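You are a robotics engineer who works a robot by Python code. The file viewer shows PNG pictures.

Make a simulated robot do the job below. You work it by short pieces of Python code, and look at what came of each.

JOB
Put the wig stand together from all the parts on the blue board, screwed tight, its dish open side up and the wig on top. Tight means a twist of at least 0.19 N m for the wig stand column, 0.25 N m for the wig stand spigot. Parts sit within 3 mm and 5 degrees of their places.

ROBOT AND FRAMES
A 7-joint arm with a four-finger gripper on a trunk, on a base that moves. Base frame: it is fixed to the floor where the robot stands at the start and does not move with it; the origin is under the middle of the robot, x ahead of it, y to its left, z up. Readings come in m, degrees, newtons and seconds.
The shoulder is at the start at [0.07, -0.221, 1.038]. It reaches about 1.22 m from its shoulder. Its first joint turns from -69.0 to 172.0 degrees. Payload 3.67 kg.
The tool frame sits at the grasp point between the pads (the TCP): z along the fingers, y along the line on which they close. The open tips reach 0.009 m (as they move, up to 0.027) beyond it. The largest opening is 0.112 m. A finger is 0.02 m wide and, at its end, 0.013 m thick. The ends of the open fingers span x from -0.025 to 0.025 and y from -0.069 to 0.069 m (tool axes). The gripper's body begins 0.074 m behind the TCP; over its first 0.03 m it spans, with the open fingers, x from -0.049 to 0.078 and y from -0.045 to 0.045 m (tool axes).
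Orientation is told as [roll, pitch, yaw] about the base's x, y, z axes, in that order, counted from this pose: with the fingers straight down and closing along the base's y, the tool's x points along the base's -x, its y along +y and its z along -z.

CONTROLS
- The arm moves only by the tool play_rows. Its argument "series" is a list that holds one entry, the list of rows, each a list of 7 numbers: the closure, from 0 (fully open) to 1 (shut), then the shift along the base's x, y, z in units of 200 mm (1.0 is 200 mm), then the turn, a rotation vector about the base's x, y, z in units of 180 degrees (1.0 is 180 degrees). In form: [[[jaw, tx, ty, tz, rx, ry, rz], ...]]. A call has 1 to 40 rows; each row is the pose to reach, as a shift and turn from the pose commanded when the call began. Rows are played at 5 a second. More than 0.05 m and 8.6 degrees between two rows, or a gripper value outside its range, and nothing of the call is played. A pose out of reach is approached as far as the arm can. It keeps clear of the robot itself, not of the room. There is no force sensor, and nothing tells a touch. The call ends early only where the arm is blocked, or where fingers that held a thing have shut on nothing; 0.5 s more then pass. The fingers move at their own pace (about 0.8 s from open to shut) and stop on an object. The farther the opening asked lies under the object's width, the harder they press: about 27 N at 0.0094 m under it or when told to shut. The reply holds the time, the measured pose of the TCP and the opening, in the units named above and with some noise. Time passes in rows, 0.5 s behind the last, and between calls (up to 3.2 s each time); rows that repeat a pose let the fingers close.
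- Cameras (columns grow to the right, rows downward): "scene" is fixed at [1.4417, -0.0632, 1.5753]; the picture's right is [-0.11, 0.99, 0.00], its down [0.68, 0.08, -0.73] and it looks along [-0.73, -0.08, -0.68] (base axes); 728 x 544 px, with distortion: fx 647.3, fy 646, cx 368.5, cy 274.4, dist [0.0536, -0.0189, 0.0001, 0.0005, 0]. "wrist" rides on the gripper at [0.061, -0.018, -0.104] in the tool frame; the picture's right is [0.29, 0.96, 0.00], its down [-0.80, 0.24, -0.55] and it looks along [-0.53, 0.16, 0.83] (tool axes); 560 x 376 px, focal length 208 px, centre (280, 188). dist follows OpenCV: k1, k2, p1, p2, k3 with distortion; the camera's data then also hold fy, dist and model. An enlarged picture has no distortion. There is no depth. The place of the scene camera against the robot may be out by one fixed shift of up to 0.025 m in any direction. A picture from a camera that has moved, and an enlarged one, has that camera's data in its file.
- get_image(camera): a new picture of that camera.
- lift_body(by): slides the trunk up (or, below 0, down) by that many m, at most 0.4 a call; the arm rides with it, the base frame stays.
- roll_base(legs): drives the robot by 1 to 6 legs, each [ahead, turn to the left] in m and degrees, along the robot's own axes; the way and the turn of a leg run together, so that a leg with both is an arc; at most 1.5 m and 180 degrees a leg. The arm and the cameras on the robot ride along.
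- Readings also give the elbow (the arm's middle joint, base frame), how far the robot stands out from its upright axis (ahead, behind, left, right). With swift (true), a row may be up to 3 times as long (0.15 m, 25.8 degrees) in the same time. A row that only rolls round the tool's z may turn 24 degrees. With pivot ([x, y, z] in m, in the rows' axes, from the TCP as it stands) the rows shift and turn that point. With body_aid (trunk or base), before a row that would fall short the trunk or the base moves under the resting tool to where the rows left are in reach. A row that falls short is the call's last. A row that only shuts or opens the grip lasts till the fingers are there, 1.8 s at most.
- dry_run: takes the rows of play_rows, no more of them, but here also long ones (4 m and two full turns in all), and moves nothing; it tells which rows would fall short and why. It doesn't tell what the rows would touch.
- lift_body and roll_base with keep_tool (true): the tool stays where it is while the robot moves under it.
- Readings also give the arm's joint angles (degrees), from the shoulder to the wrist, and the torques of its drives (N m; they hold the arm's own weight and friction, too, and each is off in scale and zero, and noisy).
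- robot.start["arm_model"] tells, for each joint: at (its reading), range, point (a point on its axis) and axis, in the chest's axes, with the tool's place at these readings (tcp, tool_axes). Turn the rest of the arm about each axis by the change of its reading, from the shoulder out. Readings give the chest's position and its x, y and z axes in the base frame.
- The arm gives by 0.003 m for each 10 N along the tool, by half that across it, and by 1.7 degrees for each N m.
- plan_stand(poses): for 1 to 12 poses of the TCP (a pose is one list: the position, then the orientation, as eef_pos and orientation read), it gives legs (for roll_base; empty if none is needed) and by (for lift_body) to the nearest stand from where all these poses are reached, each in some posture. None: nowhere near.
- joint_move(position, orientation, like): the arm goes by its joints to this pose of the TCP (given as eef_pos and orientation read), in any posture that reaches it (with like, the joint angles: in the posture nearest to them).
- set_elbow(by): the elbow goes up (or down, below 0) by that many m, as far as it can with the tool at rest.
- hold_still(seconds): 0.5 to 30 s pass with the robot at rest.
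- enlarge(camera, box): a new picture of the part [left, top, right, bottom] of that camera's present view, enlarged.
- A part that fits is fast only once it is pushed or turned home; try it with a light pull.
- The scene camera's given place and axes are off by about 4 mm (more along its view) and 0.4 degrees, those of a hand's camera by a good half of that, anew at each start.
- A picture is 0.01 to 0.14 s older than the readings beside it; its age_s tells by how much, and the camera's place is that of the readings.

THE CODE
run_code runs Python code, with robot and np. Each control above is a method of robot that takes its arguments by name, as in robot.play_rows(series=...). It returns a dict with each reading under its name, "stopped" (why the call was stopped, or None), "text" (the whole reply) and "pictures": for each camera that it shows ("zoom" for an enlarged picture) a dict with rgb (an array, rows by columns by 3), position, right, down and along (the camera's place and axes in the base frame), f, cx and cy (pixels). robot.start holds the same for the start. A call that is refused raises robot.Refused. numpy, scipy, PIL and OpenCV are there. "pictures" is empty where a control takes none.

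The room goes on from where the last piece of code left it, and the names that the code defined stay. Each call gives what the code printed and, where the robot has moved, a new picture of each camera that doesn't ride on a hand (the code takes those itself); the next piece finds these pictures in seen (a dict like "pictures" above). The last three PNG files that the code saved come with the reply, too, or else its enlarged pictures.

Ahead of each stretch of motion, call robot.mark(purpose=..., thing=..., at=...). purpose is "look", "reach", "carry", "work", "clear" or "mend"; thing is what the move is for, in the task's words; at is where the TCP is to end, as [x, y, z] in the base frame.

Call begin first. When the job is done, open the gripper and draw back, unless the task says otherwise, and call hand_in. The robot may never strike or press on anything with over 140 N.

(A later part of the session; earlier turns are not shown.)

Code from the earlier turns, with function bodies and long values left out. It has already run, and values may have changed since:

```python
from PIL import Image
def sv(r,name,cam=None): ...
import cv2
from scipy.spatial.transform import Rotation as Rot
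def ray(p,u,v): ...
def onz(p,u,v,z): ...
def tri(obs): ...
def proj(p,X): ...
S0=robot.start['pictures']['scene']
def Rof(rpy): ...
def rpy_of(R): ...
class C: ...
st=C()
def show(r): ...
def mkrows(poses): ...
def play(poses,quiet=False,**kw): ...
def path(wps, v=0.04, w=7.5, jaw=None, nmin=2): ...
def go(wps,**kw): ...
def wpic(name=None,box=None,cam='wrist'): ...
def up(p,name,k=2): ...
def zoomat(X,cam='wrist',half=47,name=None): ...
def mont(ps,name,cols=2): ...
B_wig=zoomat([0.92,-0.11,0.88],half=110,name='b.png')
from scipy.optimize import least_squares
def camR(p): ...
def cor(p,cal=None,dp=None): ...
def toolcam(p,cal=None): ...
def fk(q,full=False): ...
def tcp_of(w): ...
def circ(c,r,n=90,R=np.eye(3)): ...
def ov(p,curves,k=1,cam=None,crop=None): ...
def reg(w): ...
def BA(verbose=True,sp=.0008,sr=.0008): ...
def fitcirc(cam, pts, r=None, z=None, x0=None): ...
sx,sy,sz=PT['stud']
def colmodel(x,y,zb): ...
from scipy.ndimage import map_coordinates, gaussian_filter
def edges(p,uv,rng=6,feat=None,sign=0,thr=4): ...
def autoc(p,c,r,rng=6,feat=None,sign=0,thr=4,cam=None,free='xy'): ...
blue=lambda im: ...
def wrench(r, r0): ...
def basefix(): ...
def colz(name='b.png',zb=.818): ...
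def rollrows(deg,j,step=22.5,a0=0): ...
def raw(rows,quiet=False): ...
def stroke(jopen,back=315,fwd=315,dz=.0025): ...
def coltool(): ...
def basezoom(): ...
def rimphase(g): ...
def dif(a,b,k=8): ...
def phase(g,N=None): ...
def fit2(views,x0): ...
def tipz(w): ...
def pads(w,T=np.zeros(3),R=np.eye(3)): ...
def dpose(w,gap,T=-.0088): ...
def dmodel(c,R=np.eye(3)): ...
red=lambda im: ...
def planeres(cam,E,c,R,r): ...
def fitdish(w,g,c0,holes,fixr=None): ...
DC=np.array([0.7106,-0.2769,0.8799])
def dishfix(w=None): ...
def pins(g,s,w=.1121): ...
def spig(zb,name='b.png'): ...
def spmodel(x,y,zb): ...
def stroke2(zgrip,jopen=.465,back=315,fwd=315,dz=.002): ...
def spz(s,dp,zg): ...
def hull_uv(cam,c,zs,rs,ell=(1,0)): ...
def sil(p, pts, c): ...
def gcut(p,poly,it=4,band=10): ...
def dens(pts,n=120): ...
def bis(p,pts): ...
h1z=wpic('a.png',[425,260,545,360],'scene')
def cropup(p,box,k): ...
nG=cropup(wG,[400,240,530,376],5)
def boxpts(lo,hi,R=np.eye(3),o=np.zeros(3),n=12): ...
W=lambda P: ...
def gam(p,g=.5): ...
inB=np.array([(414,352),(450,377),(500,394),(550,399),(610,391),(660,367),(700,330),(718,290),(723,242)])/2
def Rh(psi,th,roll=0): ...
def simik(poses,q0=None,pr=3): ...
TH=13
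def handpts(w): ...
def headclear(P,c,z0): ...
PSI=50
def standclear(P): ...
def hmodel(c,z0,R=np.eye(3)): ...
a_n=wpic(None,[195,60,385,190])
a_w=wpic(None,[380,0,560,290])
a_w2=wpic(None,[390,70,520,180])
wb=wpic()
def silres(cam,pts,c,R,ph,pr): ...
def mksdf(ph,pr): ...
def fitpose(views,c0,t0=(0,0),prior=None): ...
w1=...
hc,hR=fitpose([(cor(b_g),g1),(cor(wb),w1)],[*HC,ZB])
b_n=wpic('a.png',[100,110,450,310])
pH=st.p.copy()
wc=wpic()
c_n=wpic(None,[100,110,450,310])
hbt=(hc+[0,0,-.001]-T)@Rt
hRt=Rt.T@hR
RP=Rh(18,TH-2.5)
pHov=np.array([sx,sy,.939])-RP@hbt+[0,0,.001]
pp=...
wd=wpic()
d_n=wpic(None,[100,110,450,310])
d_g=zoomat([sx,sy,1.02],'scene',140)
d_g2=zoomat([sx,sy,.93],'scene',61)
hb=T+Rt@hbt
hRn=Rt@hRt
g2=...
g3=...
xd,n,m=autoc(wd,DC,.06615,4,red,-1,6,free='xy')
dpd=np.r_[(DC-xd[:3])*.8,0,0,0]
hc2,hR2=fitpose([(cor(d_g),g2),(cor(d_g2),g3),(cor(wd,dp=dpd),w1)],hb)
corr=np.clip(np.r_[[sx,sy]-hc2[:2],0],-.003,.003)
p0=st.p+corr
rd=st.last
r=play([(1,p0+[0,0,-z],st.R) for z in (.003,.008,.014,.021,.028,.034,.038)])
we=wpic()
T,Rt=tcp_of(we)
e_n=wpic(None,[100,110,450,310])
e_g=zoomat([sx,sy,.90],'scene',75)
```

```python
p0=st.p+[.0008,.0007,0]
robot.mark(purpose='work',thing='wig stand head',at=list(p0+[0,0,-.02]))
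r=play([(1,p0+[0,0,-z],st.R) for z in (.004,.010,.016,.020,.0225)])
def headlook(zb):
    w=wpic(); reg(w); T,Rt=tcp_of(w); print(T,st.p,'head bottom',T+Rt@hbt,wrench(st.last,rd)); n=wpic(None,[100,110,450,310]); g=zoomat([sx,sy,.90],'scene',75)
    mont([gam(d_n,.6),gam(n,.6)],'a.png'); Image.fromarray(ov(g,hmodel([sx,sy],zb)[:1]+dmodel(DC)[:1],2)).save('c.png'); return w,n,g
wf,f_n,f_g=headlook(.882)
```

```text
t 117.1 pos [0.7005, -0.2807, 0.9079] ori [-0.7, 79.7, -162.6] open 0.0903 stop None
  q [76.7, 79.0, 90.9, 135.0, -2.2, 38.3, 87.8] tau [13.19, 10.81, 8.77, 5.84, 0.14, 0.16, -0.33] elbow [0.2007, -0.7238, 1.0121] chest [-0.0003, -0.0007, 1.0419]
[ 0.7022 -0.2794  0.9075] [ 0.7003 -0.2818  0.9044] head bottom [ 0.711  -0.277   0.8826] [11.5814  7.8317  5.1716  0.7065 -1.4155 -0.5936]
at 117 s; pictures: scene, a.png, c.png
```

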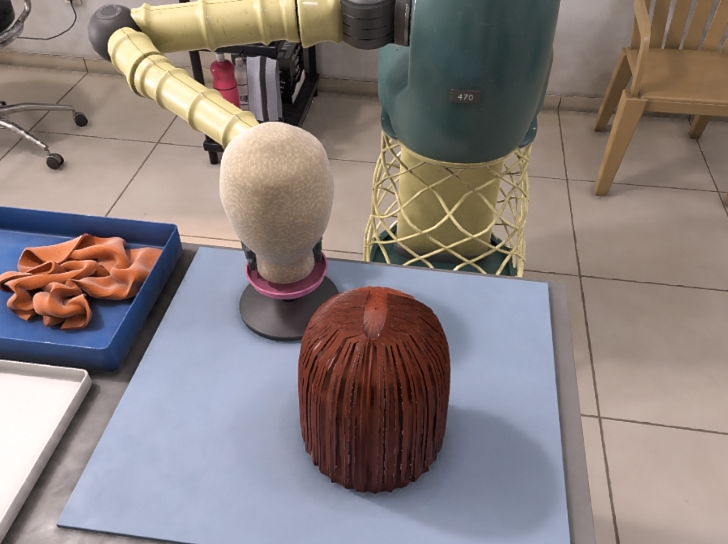

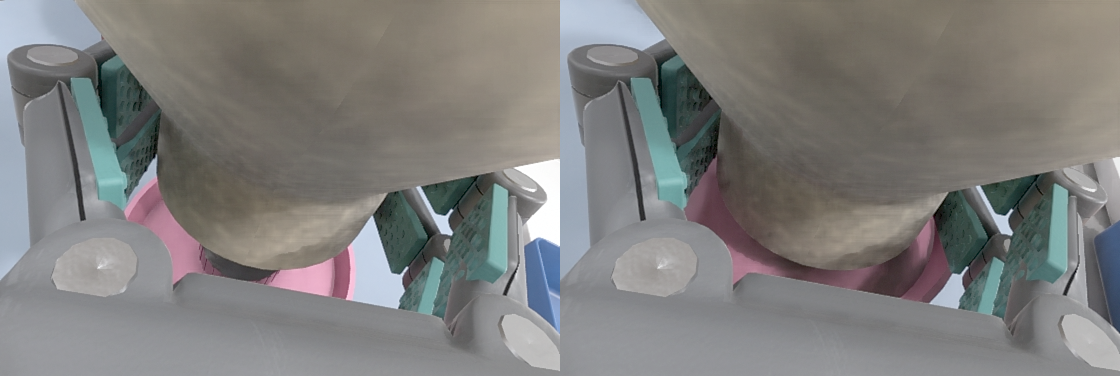

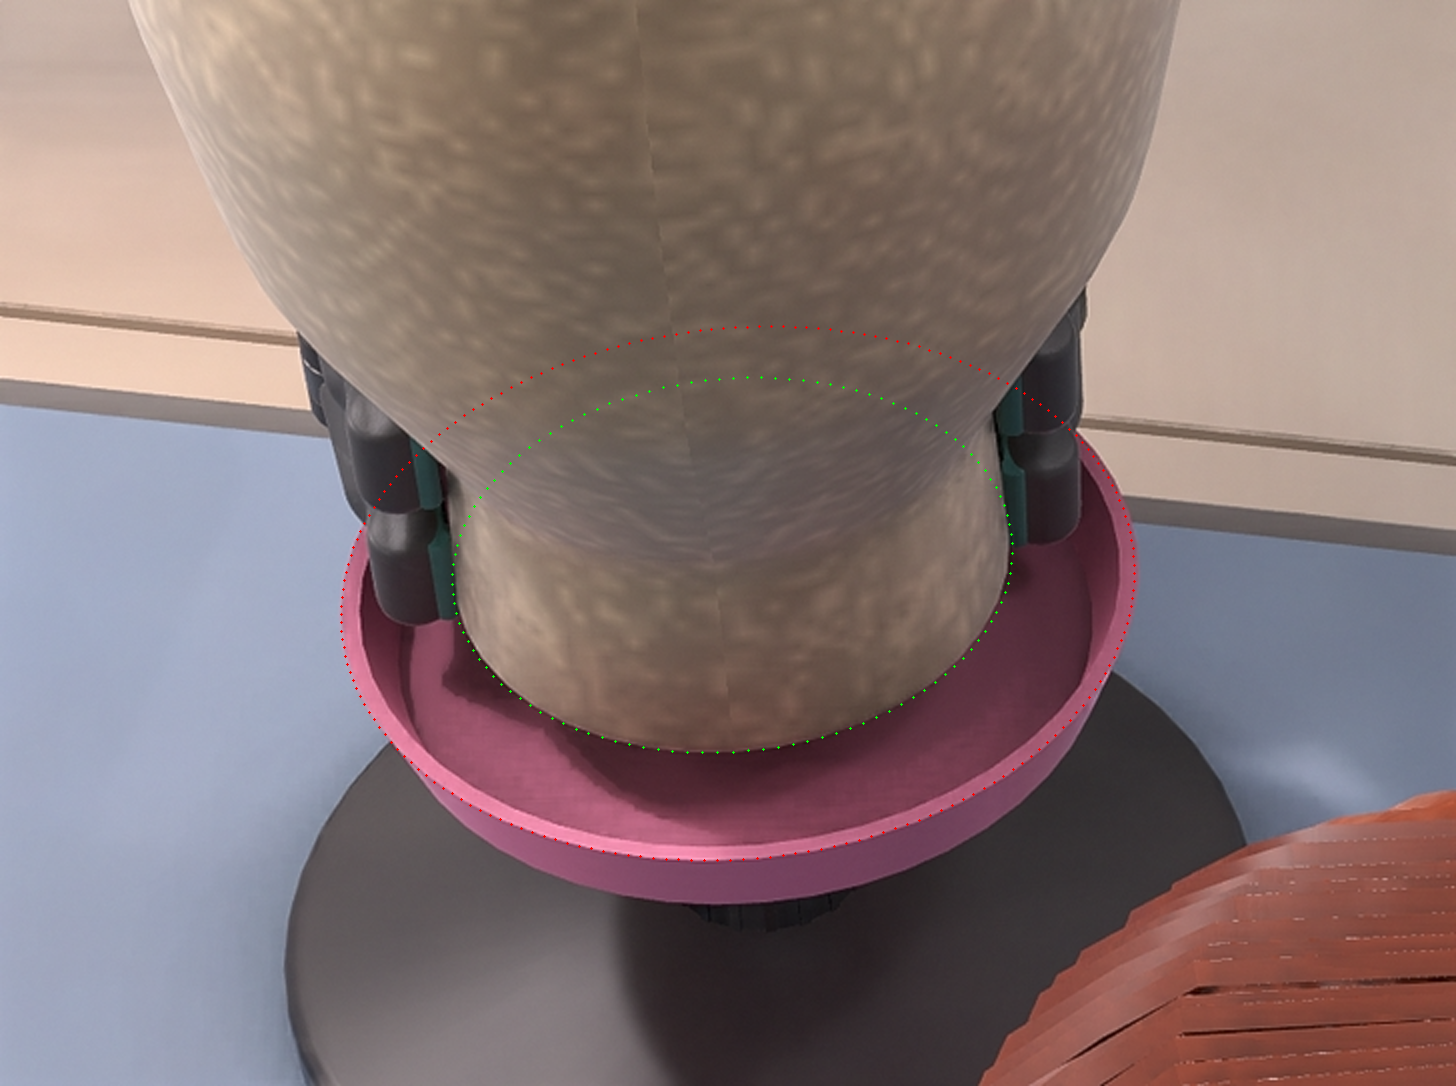

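```python
def shift(a,b,box):
    l,t,r_,bt=box; A=a['rgb'][t:bt,l:r_].mean(2).astype(np.float32); B=b['rgb'][t:bt,l:r_].mean(2).astype(np.float32)
    A-=gaussian_filter(A,8); B-=gaussian_filter(B,8); (du,dv),c=cv2.phaseCorrelate(A,B,cv2.createHanningWindow(A.shape[::-1],cv2.CV_32F))
    M=np.array([[1,0,du],[0,1,dv]],np.float32)
    try: c,M=cv2.findTransformECC(A,B,M,cv2.MOTION_TRANSLATION)
    except Exception as e: pass
    return np.round(M[:,2],2),round(c,2)
print('px/mm z',(proj(cor(f_g),np.array([sx+.045,sy+.013,.901]))-proj(cor(f_g),np.array([sx+.045,sy+.013,.90]))))
robot.mark(purpose='work',thing='wig stand head',at=list(st.p))
r=play([(1,st.p+[.0003,.0004,-.0025],st.R)])
wg,g_n,g_g=headlook(.882); print('head',shift(f_g,g_g,[270,150,460,360]),'dish',shift(f_g,g_g,[220,400,520,470]))
r=play([(1,st.p+[0,0,z],st.R) for z in (.005,.0098)])
wh,h_n,h_g=headlook(.882); print('head',shift(g_g,h_g,[270,150,460,360]),'dish',shift(g_g,h_g,[220,400,520,470])); mont([dif(f_g,g_g,3),dif(g_g,h_g,3)],'b.png')
```

```text
px/mm z [[-0.2422 -2.2809]]
t 117.6 pos [0.7005, -0.2807, 0.9078] ori [-0.6, 79.6, -162.5] open 0.0903 stop None
  q [76.6, 79.0, 90.9, 135.0, -2.5, 38.3, 88.0] tau [11.48, 8.11, 5.78, 6.39, 0.45, -0.33, -0.29] elbow [0.2007, -0.726, 1.0118] chest [-0.0006, -0.0007, 1.0418]
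[ 0.7022 -0.2793  0.9075] [ 0.7006 -0.2814  0.9019] head bottom [ 0.711  -0.2769  0.8826] [ 9.5972  3.5869 10.5273  0.5331 -0.8456 -0.3274]
head (array([ 0.19, -0.1 ], dtype=float32), 0.99) dish (array([ 0.17, -0.01], dtype=float32), 1.0)
t 118.4 pos [0.701, -0.2807, 0.9115] ori [-1.1, 79.3, -163.0] open 0.0903 stop None
  q [77.5, 79.1, 90.7, 135.2, -0.7, 38.5, 87.0] tau [19.74, 9.47, 14.7, 6.14, -1.45, 0.06, -0.29] elbow [0.1985, -0.7257, 1.0121] chest [0.0016, -0.0007, 1.0404]
[ 0.7016 -0.2805  0.9107] [ 0.7006 -0.2814  0.9117] head bottom [ 0.7103 -0.2781  0.8858] [ 8.2504  5.6329 -3.0059  0.4909 -0.7576 -0.3681]
head (array([ 0.14, -5.74], dtype=float32), 0.93) dish (array([-0.11,  0.07], dtype=float32), 1.0)
at 118 s; pictures: scene, a.png, c.png, b.png
```

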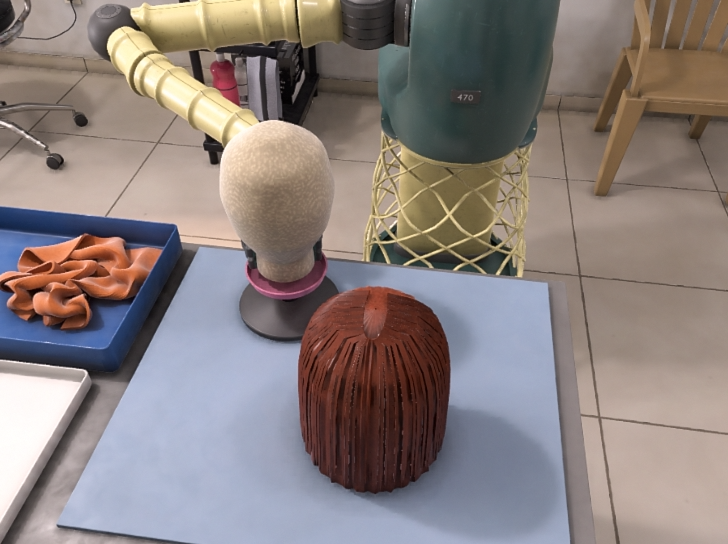

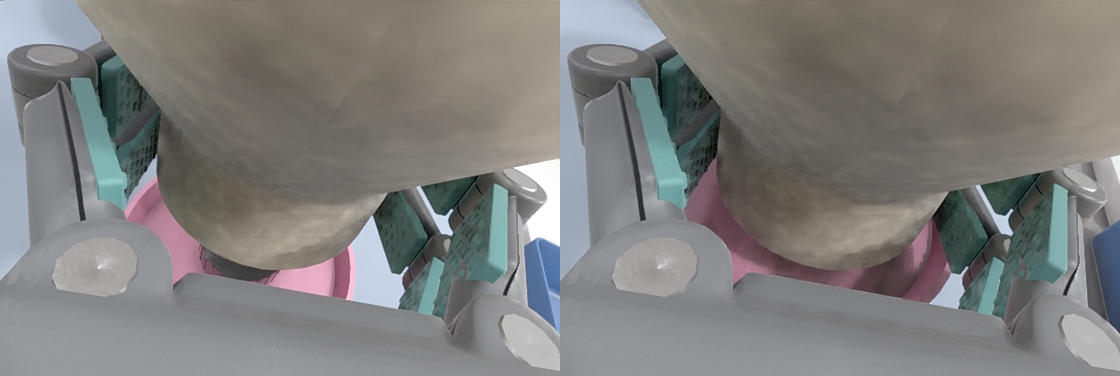

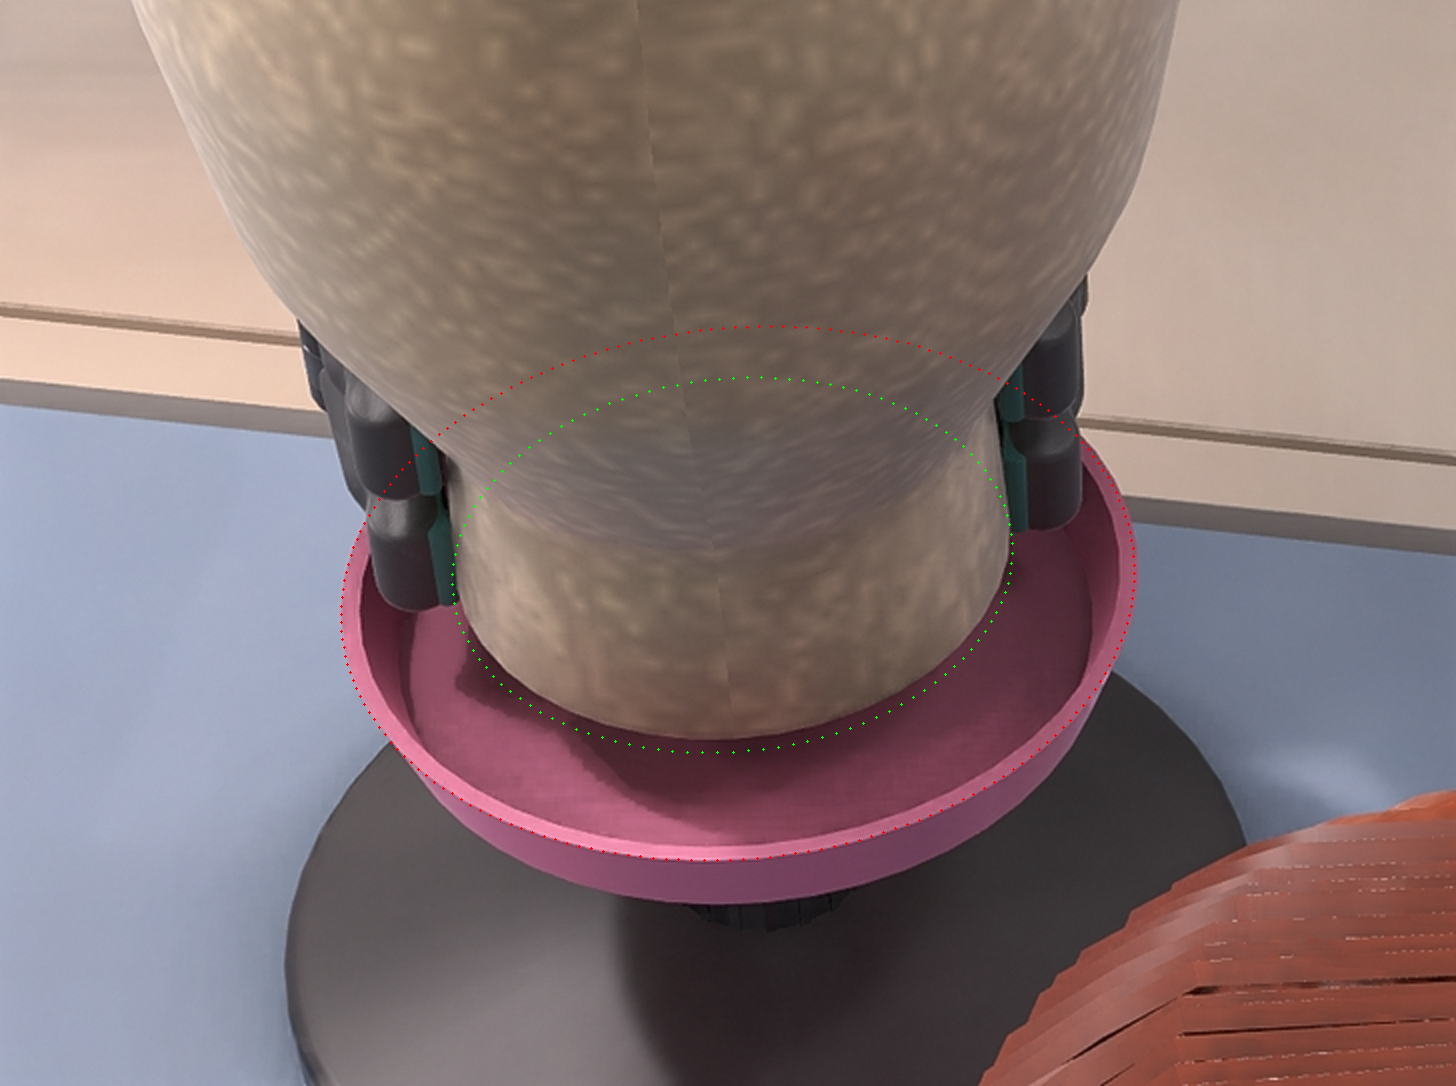

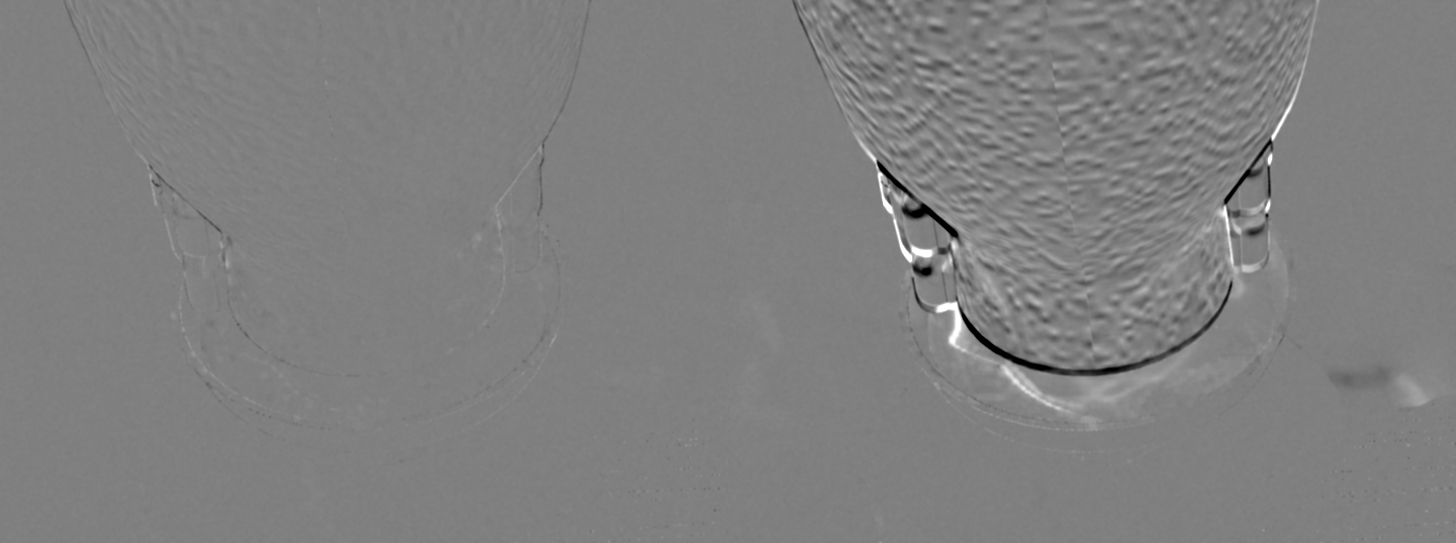

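```python
def arc_edges(p,cam,c,r,rng,feat,span=70):
    a0=np.arctan2(*(cam['position'][:2]-c[:2])[::-1]); a=a0+np.radians(np.linspace(-span,span,60))
    uv=proj(cam,np.c_[c[0]+r*np.cos(a),c[1]+r*np.sin(a),0*a+c[2]]); ctr=proj(cam,c)[0]
    g=gaussian_filter(feat(p['rgb'].astype(float)),.8); t=np.gradient(uv,axis=0); n=np.c_[t[:,1],-t[:,0]]; n/=np.linalg.norm(n,axis=1)[:,None]; n*=np.sign(((uv-ctr)*n).sum(1))[:,None]
    s=np.arange(-rng,rng+.01,.25); out=[]
    for q,b in zip(uv,n):
        P=q+s[:,None]*b; d=gaussian_filter(-np.gradient(map_coordinates(g,[P[:,1]-.5,P[:,0]-.5],order=1)),2); out.append(P[d.argmax()])
    return np.array(out)
def ringfit(views,c0,r=None):
    Es=[(cam,arc_edges(p,cam,np.array(c0),.046,rng,feat)) for p,cam,rng,feat in views]
    s=least_squares(lambda x:np.concatenate([planeres(cam,E,x[:3],np.eye(3),x[3] if r is None else r) for cam,E in Es]),[*c0,.046],loss='cauchy',f_scale=.3,x_scale=1e-3)
    print(s.x,np.median(np.abs(s.fun))); return s.x
rb=lambda im:im[...,0]-.8*im[...,2]; gr=lambda im:im[...,1]-.4*im[...,0]
print('on board'); 
ringfit([(h1z,cor(h1z),8,rb),(a_n,cor(a_n,dp=np.array([-.0004,.0004,.001,0,0,0])),8,rb)],[.731,.042,.791])
ringfit([(h1z,cor(h1z),8,rb),(a_n,cor(a_n),8,rb)],[.731,.042,.791])
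ringfit([(h1z,cor(h1z),8,rb),(nG,cor(nG,dp=np.array([-.0012,.0003,-.001,0,0,0])),10,rb)],[.731,.042,.791])
print('on stand')
ringfit([(g_g,cor(g_g),6,gr),(g_n,cor(g_n),5,gr)],[sx,sy,.885])
ringfit([(g_g,cor(g_g),6,gr),(g_n,cor(g_n,dp=np.array([-.0009,-.0007,.0002,0,0,0])),5,gr)],[sx,sy,.885])
T,Rt=tcp_of(wg); H=handpts(.0903); P=T+[-.0009,-.0007,.0002]+H@Rt.T; rr=np.hypot(*(P[:,:2]-DC[:2]).T); d=np.hypot(rr-.0645,P[:,2]-.88); m=np.abs(rr-.0645)<.003; print('hand above rim',(P[m,2]-.88).min(),d.min())
mont([dif(e_n,f_n,4),dif(f_n,g_n,4),dif(g_n,h_n,4),gam(g_n,.6)],'a.png')
```

```text
on board
[0.7293 0.0422 0.7909 0.0456] 0.09782378658291027
[0.7293 0.0414 0.7905 0.0455] 0.20615563492536182
[0.7292 0.0423 0.7899 0.045 ] 0.18812719742861833
on stand
[ 0.7097 -0.2775  0.8825  0.0448] 0.1826967770824743
[ 0.7095 -0.2778  0.8828  0.0454] 0.0926322579040996
hand above rim 0.004155064592029523 0.005069010048639786
at 118 s; pictures: a.png
```

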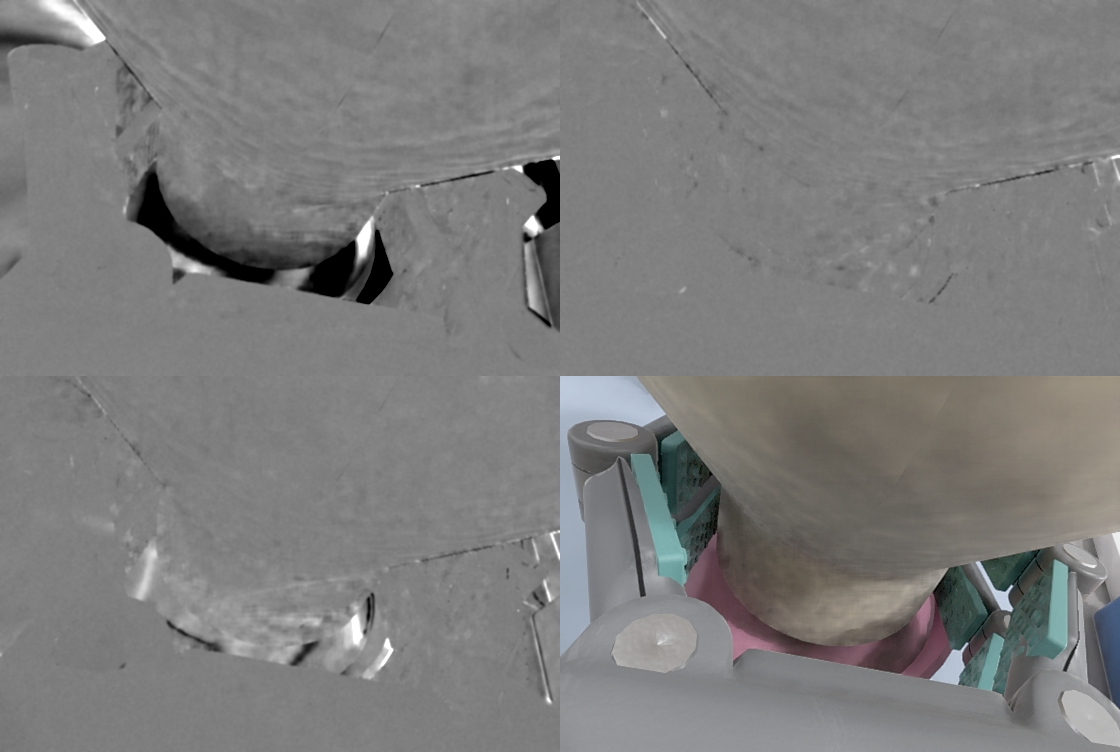

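```python
p0=np.array([.7014,-.2812,.9085])
robot.mark(purpose='work',thing='wig stand head',at=list(p0))
r=play([(1,p0+[0,0,z],st.R) for z in (.014,.034,.050,.053,.042,.028,.015,.005,-.002,-.007,-.0105)])
wi,i_n,i_g=headlook(.882); print('head',shift(g_g,i_g,[270,150,460,360]),'dish',shift(g_g,i_g,[220,400,520,470]))
ringfit([(i_g,cor(i_g),6,gr),(i_n,cor(i_n),5,gr)],[sx,sy,.885]); mont([dif(g_g,i_g,3),dif(g_n,i_n,4)],'b.png')
```

```text
t 120.8 pos [0.7005, -0.2801, 0.9086] ori [-1.0, 80.1, -163.1] open 0.0903 stop None
  q [74.9, 78.9, 92.5, 134.9, -3.1, 38.3, 88.3] tau [9.11, 10.65, 3.86, 5.01, 1.46, -0.06, -0.6] elbow [0.2019, -0.727, 1.0119] chest [0.0005, -0.0003, 1.0419]
[ 0.702  -0.2801  0.9071] [ 0.7014 -0.2812  0.898 ] head bottom [ 0.711  -0.2776  0.8824] [10.8146  8.208  10.7405  1.2963 -2.5874 -1.0482]
head (array([2.21, 0.41], dtype=float32), 0.98) dish (array([-0.02,  0.  ], dtype=float32), 1.0)
[ 0.7095 -0.2772  0.8829  0.0454] 0.11401809726179629
at 121 s; pictures: scene, a.png, c.png, b.png
```

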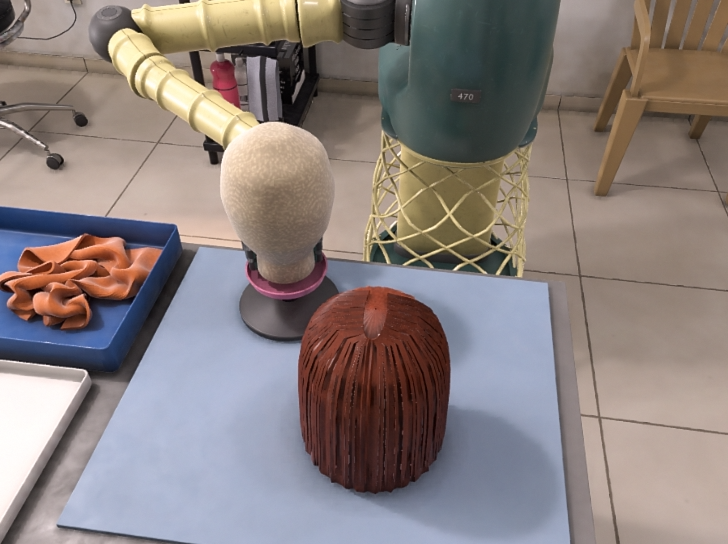

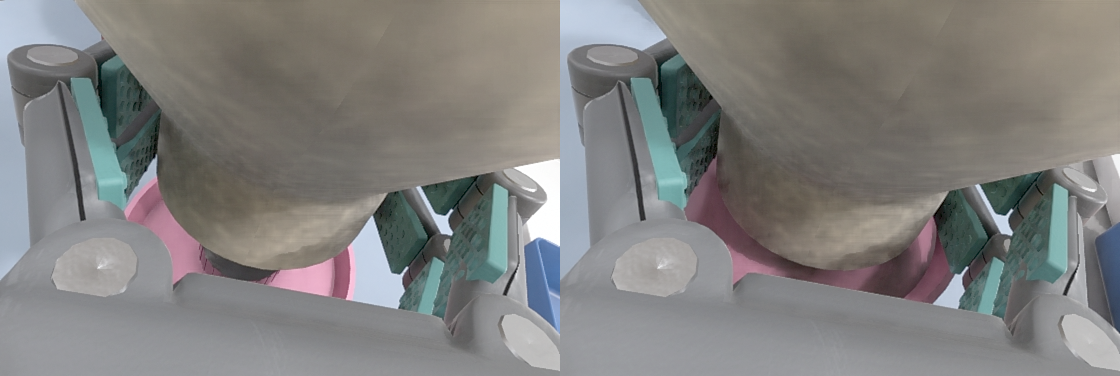

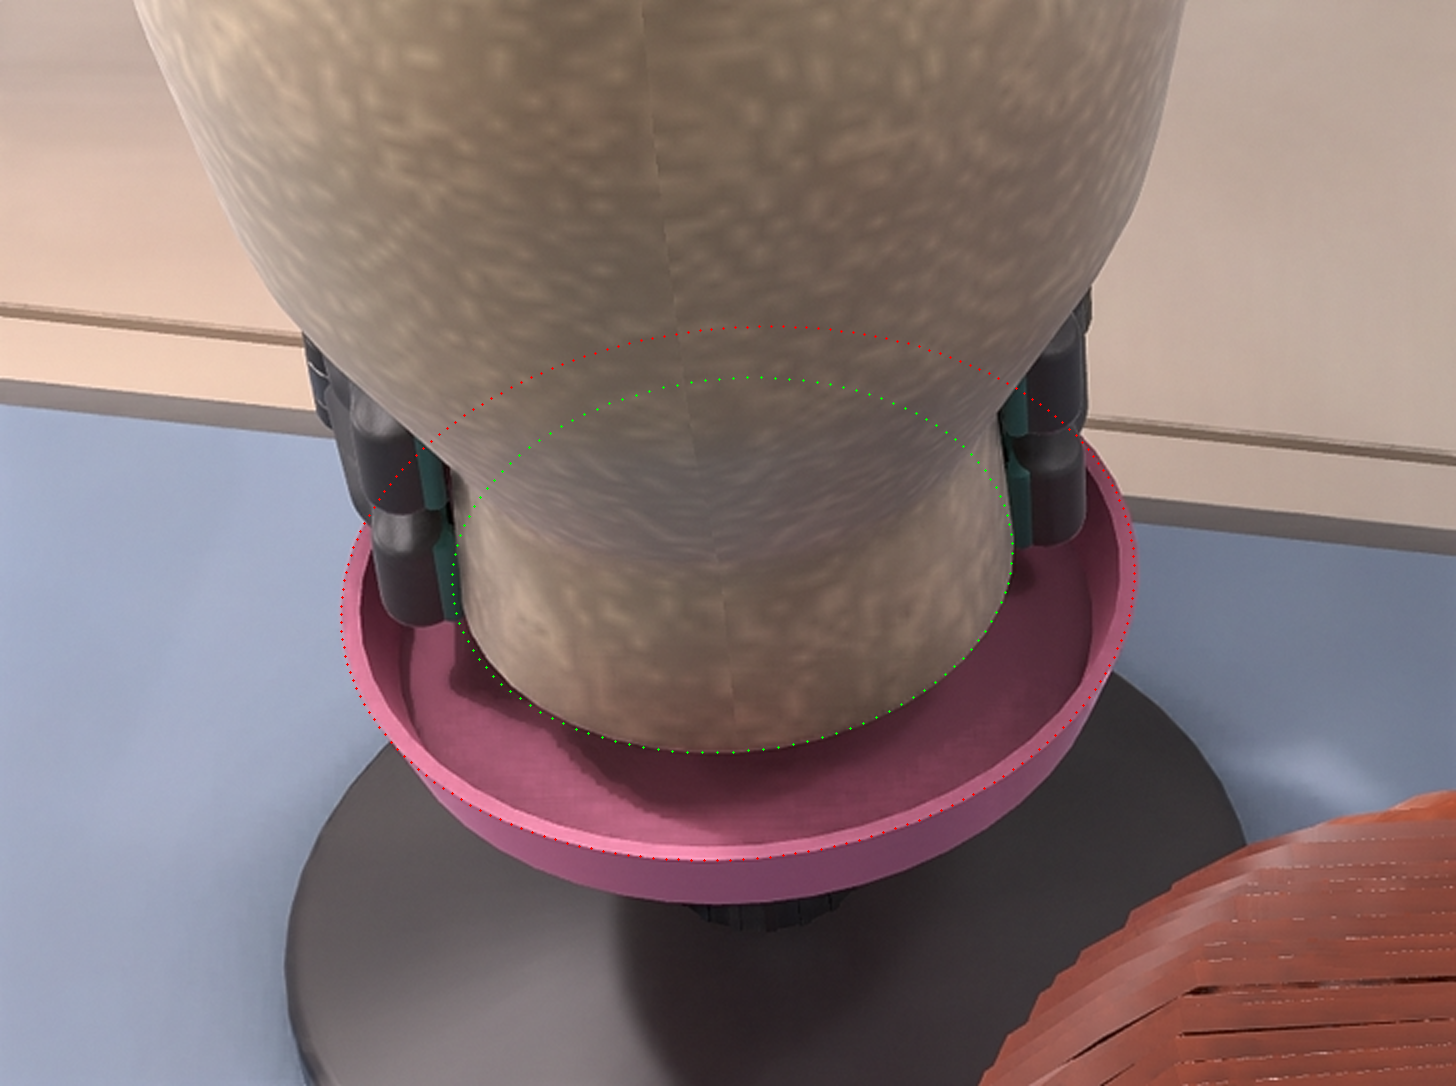

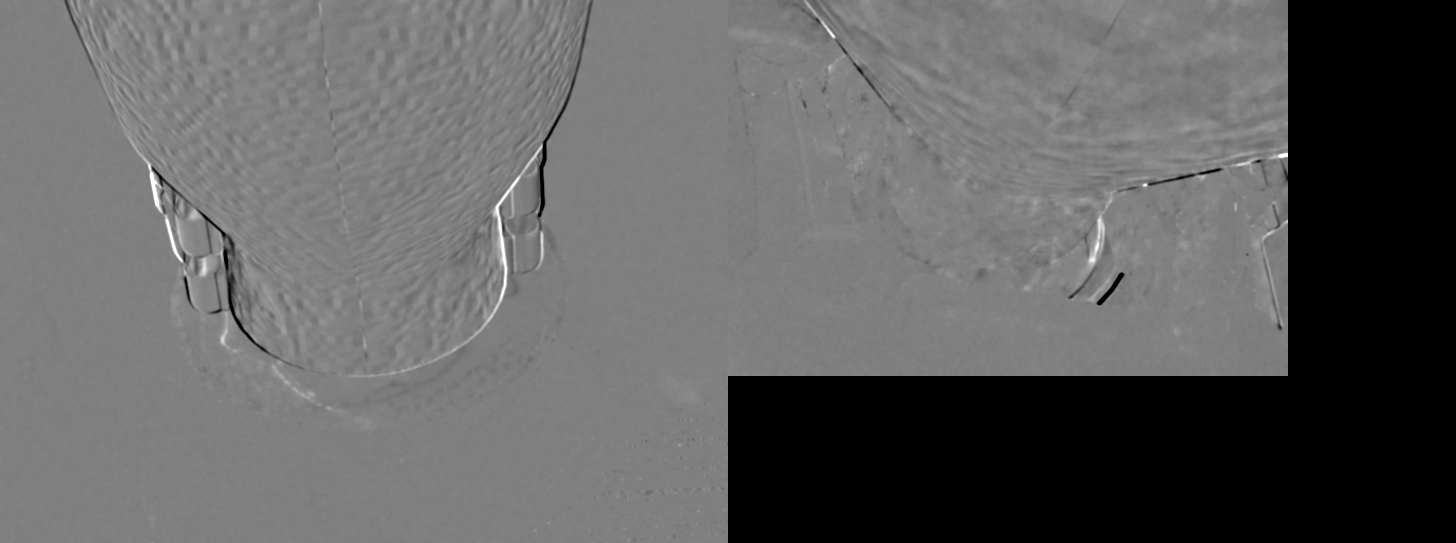

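```python
cS=cor(S0)
for n,u,v in [('wall',560,110),('wall2',340,96),('shelf leg',283,168),('shelf leg2',214,162),('chair leg',600,194),('chair leg2',598,130)]: print(n,onz(cS,u,v,0))
print('tray corner',onz(cS,177,225,.84))
ia=np.array([(765,390),(810,398),(870,424),(930,467),(990,523),(1040,575),(1072,620),(1082,650)])/2
print(fitcirc(cor(a_w,dp=np.array([-.0004,.0004,.001,0,0,0])),ia,z=.789,x0=[.94,-.11,.088]), fitcirc(cor(B_wig),inB,z=.789,x0=[.94,-.11,.088]))
for p,u,v in [(a_w2,217/2,648/2),(a_w2,184/2,671/2),(a_w,1037/2,679/2),(a_w,1036/2,707/2)]:
    P=onz(cor(p,dp=np.array([-.0004,.0004,.001,0,0,0])),u,v,.789); d=P[:2]-[.937,-.110]; print(P,np.hypot(*d),np.degrees(np.arctan2(d[1],d[0])))
print(st.last['text'])
```

```text
wall [-1.5008  0.5444  0.    ]
wall2 [-1.5034 -0.5416  0.    ]
shelf leg [-0.8374 -0.6902  0.    ]
shelf leg2 [-0.8421 -0.9962  0.    ]
chair leg [-0.8175  0.6425  0.    ]
chair leg2 [-1.3319  0.7021  0.    ]
tray corner [ 0.5851 -0.5085  0.84  ]
(array([ 0.9341, -0.1061,  0.789 ,  0.089 ]), np.float64(0.006125604700690748)) (array([ 0.937 , -0.1107,  0.789 ,  0.088 ]), np.float64(0.0007661189550335901))
[ 0.8915 -0.0362  0.789 ] 0.08667622283132051 121.63466050048142
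[ 0.8756 -0.0373  0.789 ] 0.09512718192489332 130.16266156574832
[ 0.8934 -0.1841  0.789 ] 0.08603020261320739 -120.47111733779516
[ 0.8748 -0.1856  0.789 ] 0.09786975733833134 -129.44616151345582
clock: 120.8
eef_pos: [0.7005, -0.2801, 0.9086]
orientation: [-1.0, 80.1, -163.1]
opening: 0.0903
joint angles: [74.9, 78.9, 92.5, 134.9, -3.1, 38.3, 88.3]
joint torques: [9.11, 10.65, 3.86, 5.01, 1.46, -0.06, -0.6]
elbow: [0.2019, -0.727, 1.0119]
joints allow a turn about the tool's z of: [90.0, -360.0]
trunk travel left (down, up): [-0.49, 0.35]
robot x, y, heading: [-0.0, -0.0044, 0.1]
stands out: [0.74, 0.28, 0.3, 0.806]
chest position: [0.0005, -0.0003, 1.0419]
chest axes: [[1.0, 0.0, 0.0011], [0.0, 1.0, 0.0001], [-0.0011, -0.0001, 1.0]]
at 121 s; pictures: none, as the robot has not moved
```

```python
p0=np.array([.7014,-.2812,.9088]); u18=np.array([np.cos(np.radians(18)),np.sin(np.radians(18)),0])
robot.mark(purpose='clear',thing='wig stand head',at=list(p0-u18*.035+[-.22,0,0]))
r=play([(1,p0,st.R),(0,p0,st.R),(0,p0-u18*.012+[0,0,.002],st.R),(0,p0-u18*.035+[0,0,.005],st.R)])
wj=wpic(); j_g=zoomat([sx,sy,.90],'scene',75); print('head',shift(i_g,j_g,[270,150,460,360]),'dish',shift(i_g,j_g,[220,400,520,470]))
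if not r['stopped'] and r['opening']>.11:
    b4=np.array(r['eef_pos']); r=robot.roll_base(legs=[[-.22,0]]); print(r['text']); st.last=r
    wk=wpic(); reg(wk); T,Rt=tcp_of(wk); print(T,rpy_of(Rt)); up(wk,'a.png')
    k_g=zoomat([sx,sy,.90],'scene',75); print('head',shift(i_g,k_g,[270,150,460,360]),'dish',shift(i_g,k_g,[220,400,520,470]))
    k_h=wpic('b.png',[130,105,450,350],'scene')
```

```text
t 122.4 pos [0.6673, -0.2913, 0.9136] ori [0.9, 79.6, -161.3] open 0.112 stop None
  q [75.8, 83.1, 91.7, 138.8, -2.4, 38.2, 87.6] tau [16.06, 10.49, 12.82, 5.7, -0.85, -0.06, -0.17] elbow [0.1656, -0.7326, 1.0198] chest [0.0005, -0.0014, 1.0414]
head (array([-0.04,  0.46], dtype=float32), 0.98) dish (array([-0.04,  0.22], dtype=float32), 1.0)
clock: 124.3
eef_pos: [0.4459, -0.2919, 0.9146]
orientation: [0.4, 79.4, -161.8]
opening: 0.112
joint angles: [76.0, 83.1, 91.7, 138.8, -1.8, 38.1, 87.4]
joint torques: [14.94, 10.33, 12.67, 5.93, -0.78, -0.01, -0.09]
elbow: [-0.0583, -0.7333, 1.0177]
trunk travel left (down, up): [-0.49, 0.35]
robot x, y, heading: [-0.2178, 0.0001, -0.2]
stands out: [0.701, 0.28, 0.3, 0.815]
chest position: [-0.2216, -0.0001, 1.0419]
chest axes: [[1.0, -0.002, 0.0005], [0.002, 1.0, 0.0006], [-0.0005, -0.0006, 1.0]]
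[ 0.4475 -0.2917  0.9148] [   1.0205   79.5031 -161.0847]
head (array([-0.03,  0.46], dtype=float32), 0.98) dish (array([-0.06,  0.2 ], dtype=float32), 1.0)
at 124 s; pictures: scene, a.png, b.png
```

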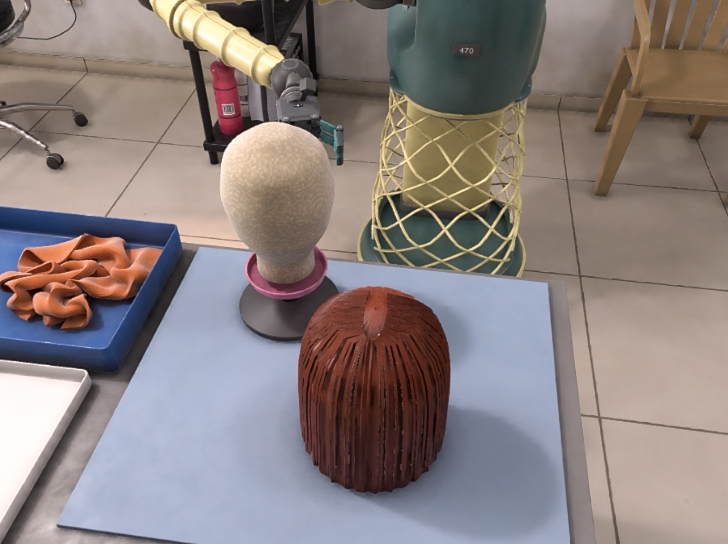

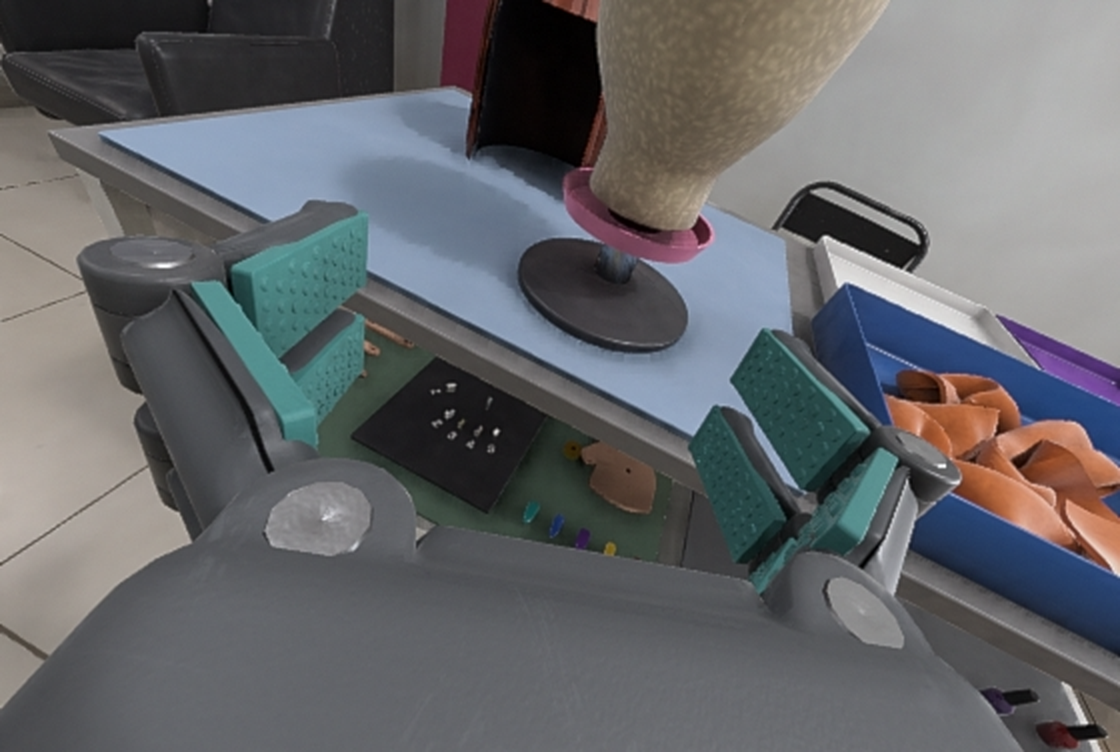

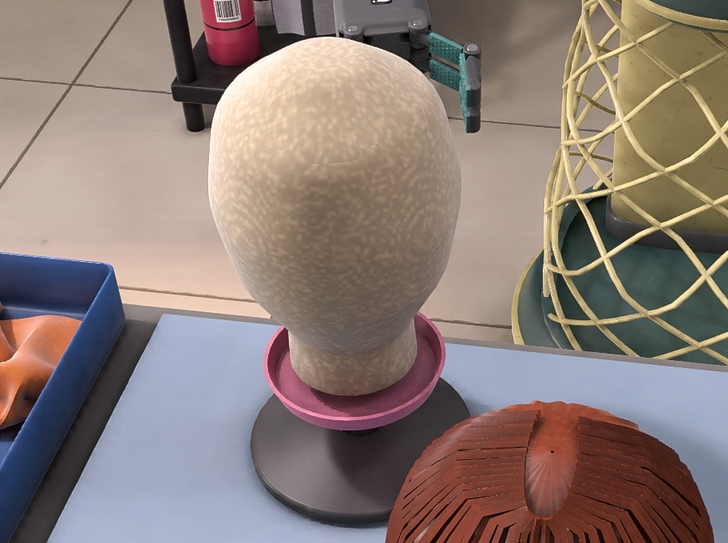

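```python
st.p=(np.array(r['eef_pos'])+T)/2+[0,0,.0005]; st.R=Rot.from_rotvec([0,0,-.002]).as_matrix()@st.R; print(np.degrees(Rot.from_matrix(Rt@st.R.T).as_rotvec()))
k_s=zoomat([sx,sy,.86],half=60); k_w=wpic(None,[215,0,330,90])
Image.fromarray(ov(gam(k_s,.6),[circ([sx,sy,.882],.0245,40),circ([sx,sy,.868],.0245,40),circ(DC,.066),circ([sx,sy,.814],.0175,40)],2)).save('a.png'); up(gam(k_w,.6),'b.png')
WC=np.array([.937,-.110]); PHI=-114.0
def wframe(c,phi):
    a=np.radians(phi); e=np.array([np.cos(a),np.sin(a),0]); u=np.array([-e[1],e[0],0]); return e,u
we_,wu=wframe(WC,PHI); RW=Rh(PHI+90,0,-3); print('tool x',RW[:,0],'inward',-we_)
WG_=np.r_[WC,.939]+we_*.0905-wu*.016; preW=WG_-wu*.06
pp=path([([.50,-.16,.93],Rh(8,6,0)),([.62,-.115,.939],Rh(-6,2,-1)),(preW-wu*.08,Rh(-20,0,-3)),(preW,RW)],v=.04,w=6)
poses=[(min(.68,.06*(i+1)),p,R) for i,(j,p,R) in enumerate(pp)]
ext=[(.68,WG_,RW),(.68,WG_+[0,0,.1],RW),(.68,WG_+[0,0,.2],RW),(.68,WG_+[0,0,.35],RW),(.68,WG_+[sx-WC[0],sy-WC[1],.35],RW),(.68,WG_+[sx-WC[0],sy-WC[1],.1],RW)]
print(len(poses),robot.dry_run(series=[mkrows(poses+ext)])['text'])
def armclear(poses,q0=None):
    q=np.array(st.last['joint angles'] if q0 is None else q0,float); ch=np.array(st.last['chest position'])
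    for k,(j,p,R) in enumerate(poses):
        for it in range(25):
            P,RR,pts,axs=fk(q,True); e=np.r_[p-ch-P,Rot.from_matrix(R@RR.T).as_rotvec()]
            J=np.vstack([np.cross(axs,P-pts).T,axs.T]); q+=np.degrees(J.T@np.linalg.solve(J@J.T+1e-4*np.eye(6),e))*.4
        fa=np.linspace(pts[3],pts[5],40)+ch; H=p+handpts(.112*(1-j))@R.T; c=np.array([sx,sy])
        print(k,np.round(p,3),np.round(q),'elbow',np.round(pts[3]+ch,2),'fore %.3f hand %.3f stand %.3f'%(headclear(fa,c,.882).min()-.045,headclear(H,c,.882).min(),min(standclear(H),standclear(fa)-.045)))
armclear(poses+ext)
```

```text
[-0.1755 -0.0616  0.0264]
tool x [0.0213 0.0478 0.9986] inward [ 0.4067  0.9135 -0.    ]
14 every row is in reach
0 [ 0.45  -0.267  0.918] [ 76.  80.  92. 140.  -3.  44.  88.] elbow [-0.03 -0.73  1.01] fore 0.352 hand 0.162 stand 0.172
1 [ 0.46  -0.226  0.922] [ 76.  73.  92. 140.  -4.  54.  89.] elbow [ 0.03 -0.71  1.  ] fore 0.342 hand 0.147 stand 0.158
2 [ 0.476 -0.191  0.926] [ 76.  66.  92. 139.  -5.  62.  89.] elbow [ 0.09 -0.68  0.98] fore 0.331 hand 0.135 stand 0.146
3 [ 0.495 -0.165  0.929] [ 76.  60.  93. 137.  -5.  68.  89.] elbow [ 0.13 -0.66  0.97] fore 0.320 hand 0.124 stand 0.134
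4 [ 0.52  -0.146  0.933] [ 76.  55.  93. 133.  -6.  73.  89.] elbow [ 0.17 -0.63  0.97] fore 0.306 hand 0.111 stand 0.122
5 [ 0.555 -0.129  0.936] [ 76.  50.  93. 128.  -7.  78.  89.] elbow [ 0.2  -0.59  0.96] fore 0.282 hand 0.092 stand 0.104
6 [ 0.595 -0.117  0.938] [ 77.  45.  94. 122.  -8.  80.  89.] elbow [ 0.23 -0.56  0.96] fore 0.254 hand 0.074 stand 0.087
7 [ 0.633 -0.115  0.939] [ 77.  42.  94. 117.  -9.  82.  89.] elbow [ 0.25 -0.54  0.95] fore 0.226 hand 0.059 stand 0.072
8 [ 0.67  -0.117  0.939] [ 78.  39.  94. 111.  -9.  83.  88.] elbow [ 0.27 -0.52  0.95] fore 0.199 hand 0.048 stand 0.061
9 [ 0.709 -0.121  0.939] [ 78.  36.  94. 104.  -9.  83.  88.] elbow [ 0.28 -0.5   0.95] fore 0.171 hand 0.045 stand 0.058
10 [ 0.746 -0.127  0.939] [ 79.  33.  94.  98. -10.  83.  88.] elbow [ 0.3  -0.47  0.95] fore 0.146 hand 0.047 stand 0.060
11 [ 0.781 -0.136  0.939] [ 79.  31.  94.  91. -10.  82.  88.] elbow [ 0.31 -0.45  0.96] fore 0.121 hand 0.046 stand 0.059
12 [ 0.816 -0.153  0.939] [79. 29. 94. 85. -9. 79. 89.] elbow [ 0.31 -0.44  0.96] fore 0.094 hand 0.046 stand 0.059
13 [ 0.831 -0.162  0.939] [80. 28. 94. 82. -9. 78. 89.] elbow [ 0.32 -0.44  0.96] fore 0.082 hand 0.044 stand 0.057
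14 [ 0.886 -0.186  0.939] [80. 26. 95. 72. -9. 70. 89.] elbow [ 0.33 -0.42  0.96] fore 0.041 hand 0.043 stand 0.056
15 [ 0.886 -0.186  1.039] [86. 26. 97. 74. -4. 71. 83.] elbow [ 0.33 -0.42  1.01] fore 0.025 hand 0.033 stand 0.128
16 [ 0.886 -0.186  1.139] [91. 26. 99. 73.  2. 71. 77.] elbow [ 0.33 -0.42  1.06] fore 0.044 hand 0.051 stand 0.191
17 [ 0.886 -0.186  1.289] [100.  23. 102.  66.   9.  70.  67.] elbow [ 0.33 -0.39  1.14] fore 0.129 hand 0.158 stand 0.296
18 [ 0.659 -0.354  1.289] [ 99.  53. 107. 106.  16.  81.  66.] elbow [ 0.18 -0.62  1.11] fore 0.226 hand 0.145 stand 0.330
19 [ 0.659 -0.354  1.039] [ 83.  57.  99. 114.  -2.  80.  83.] elbow [ 0.16 -0.64  1.01] fore 0.127 hand -0.021 stand 0.095
at 124 s; pictures: scene, a.png, b.png
```

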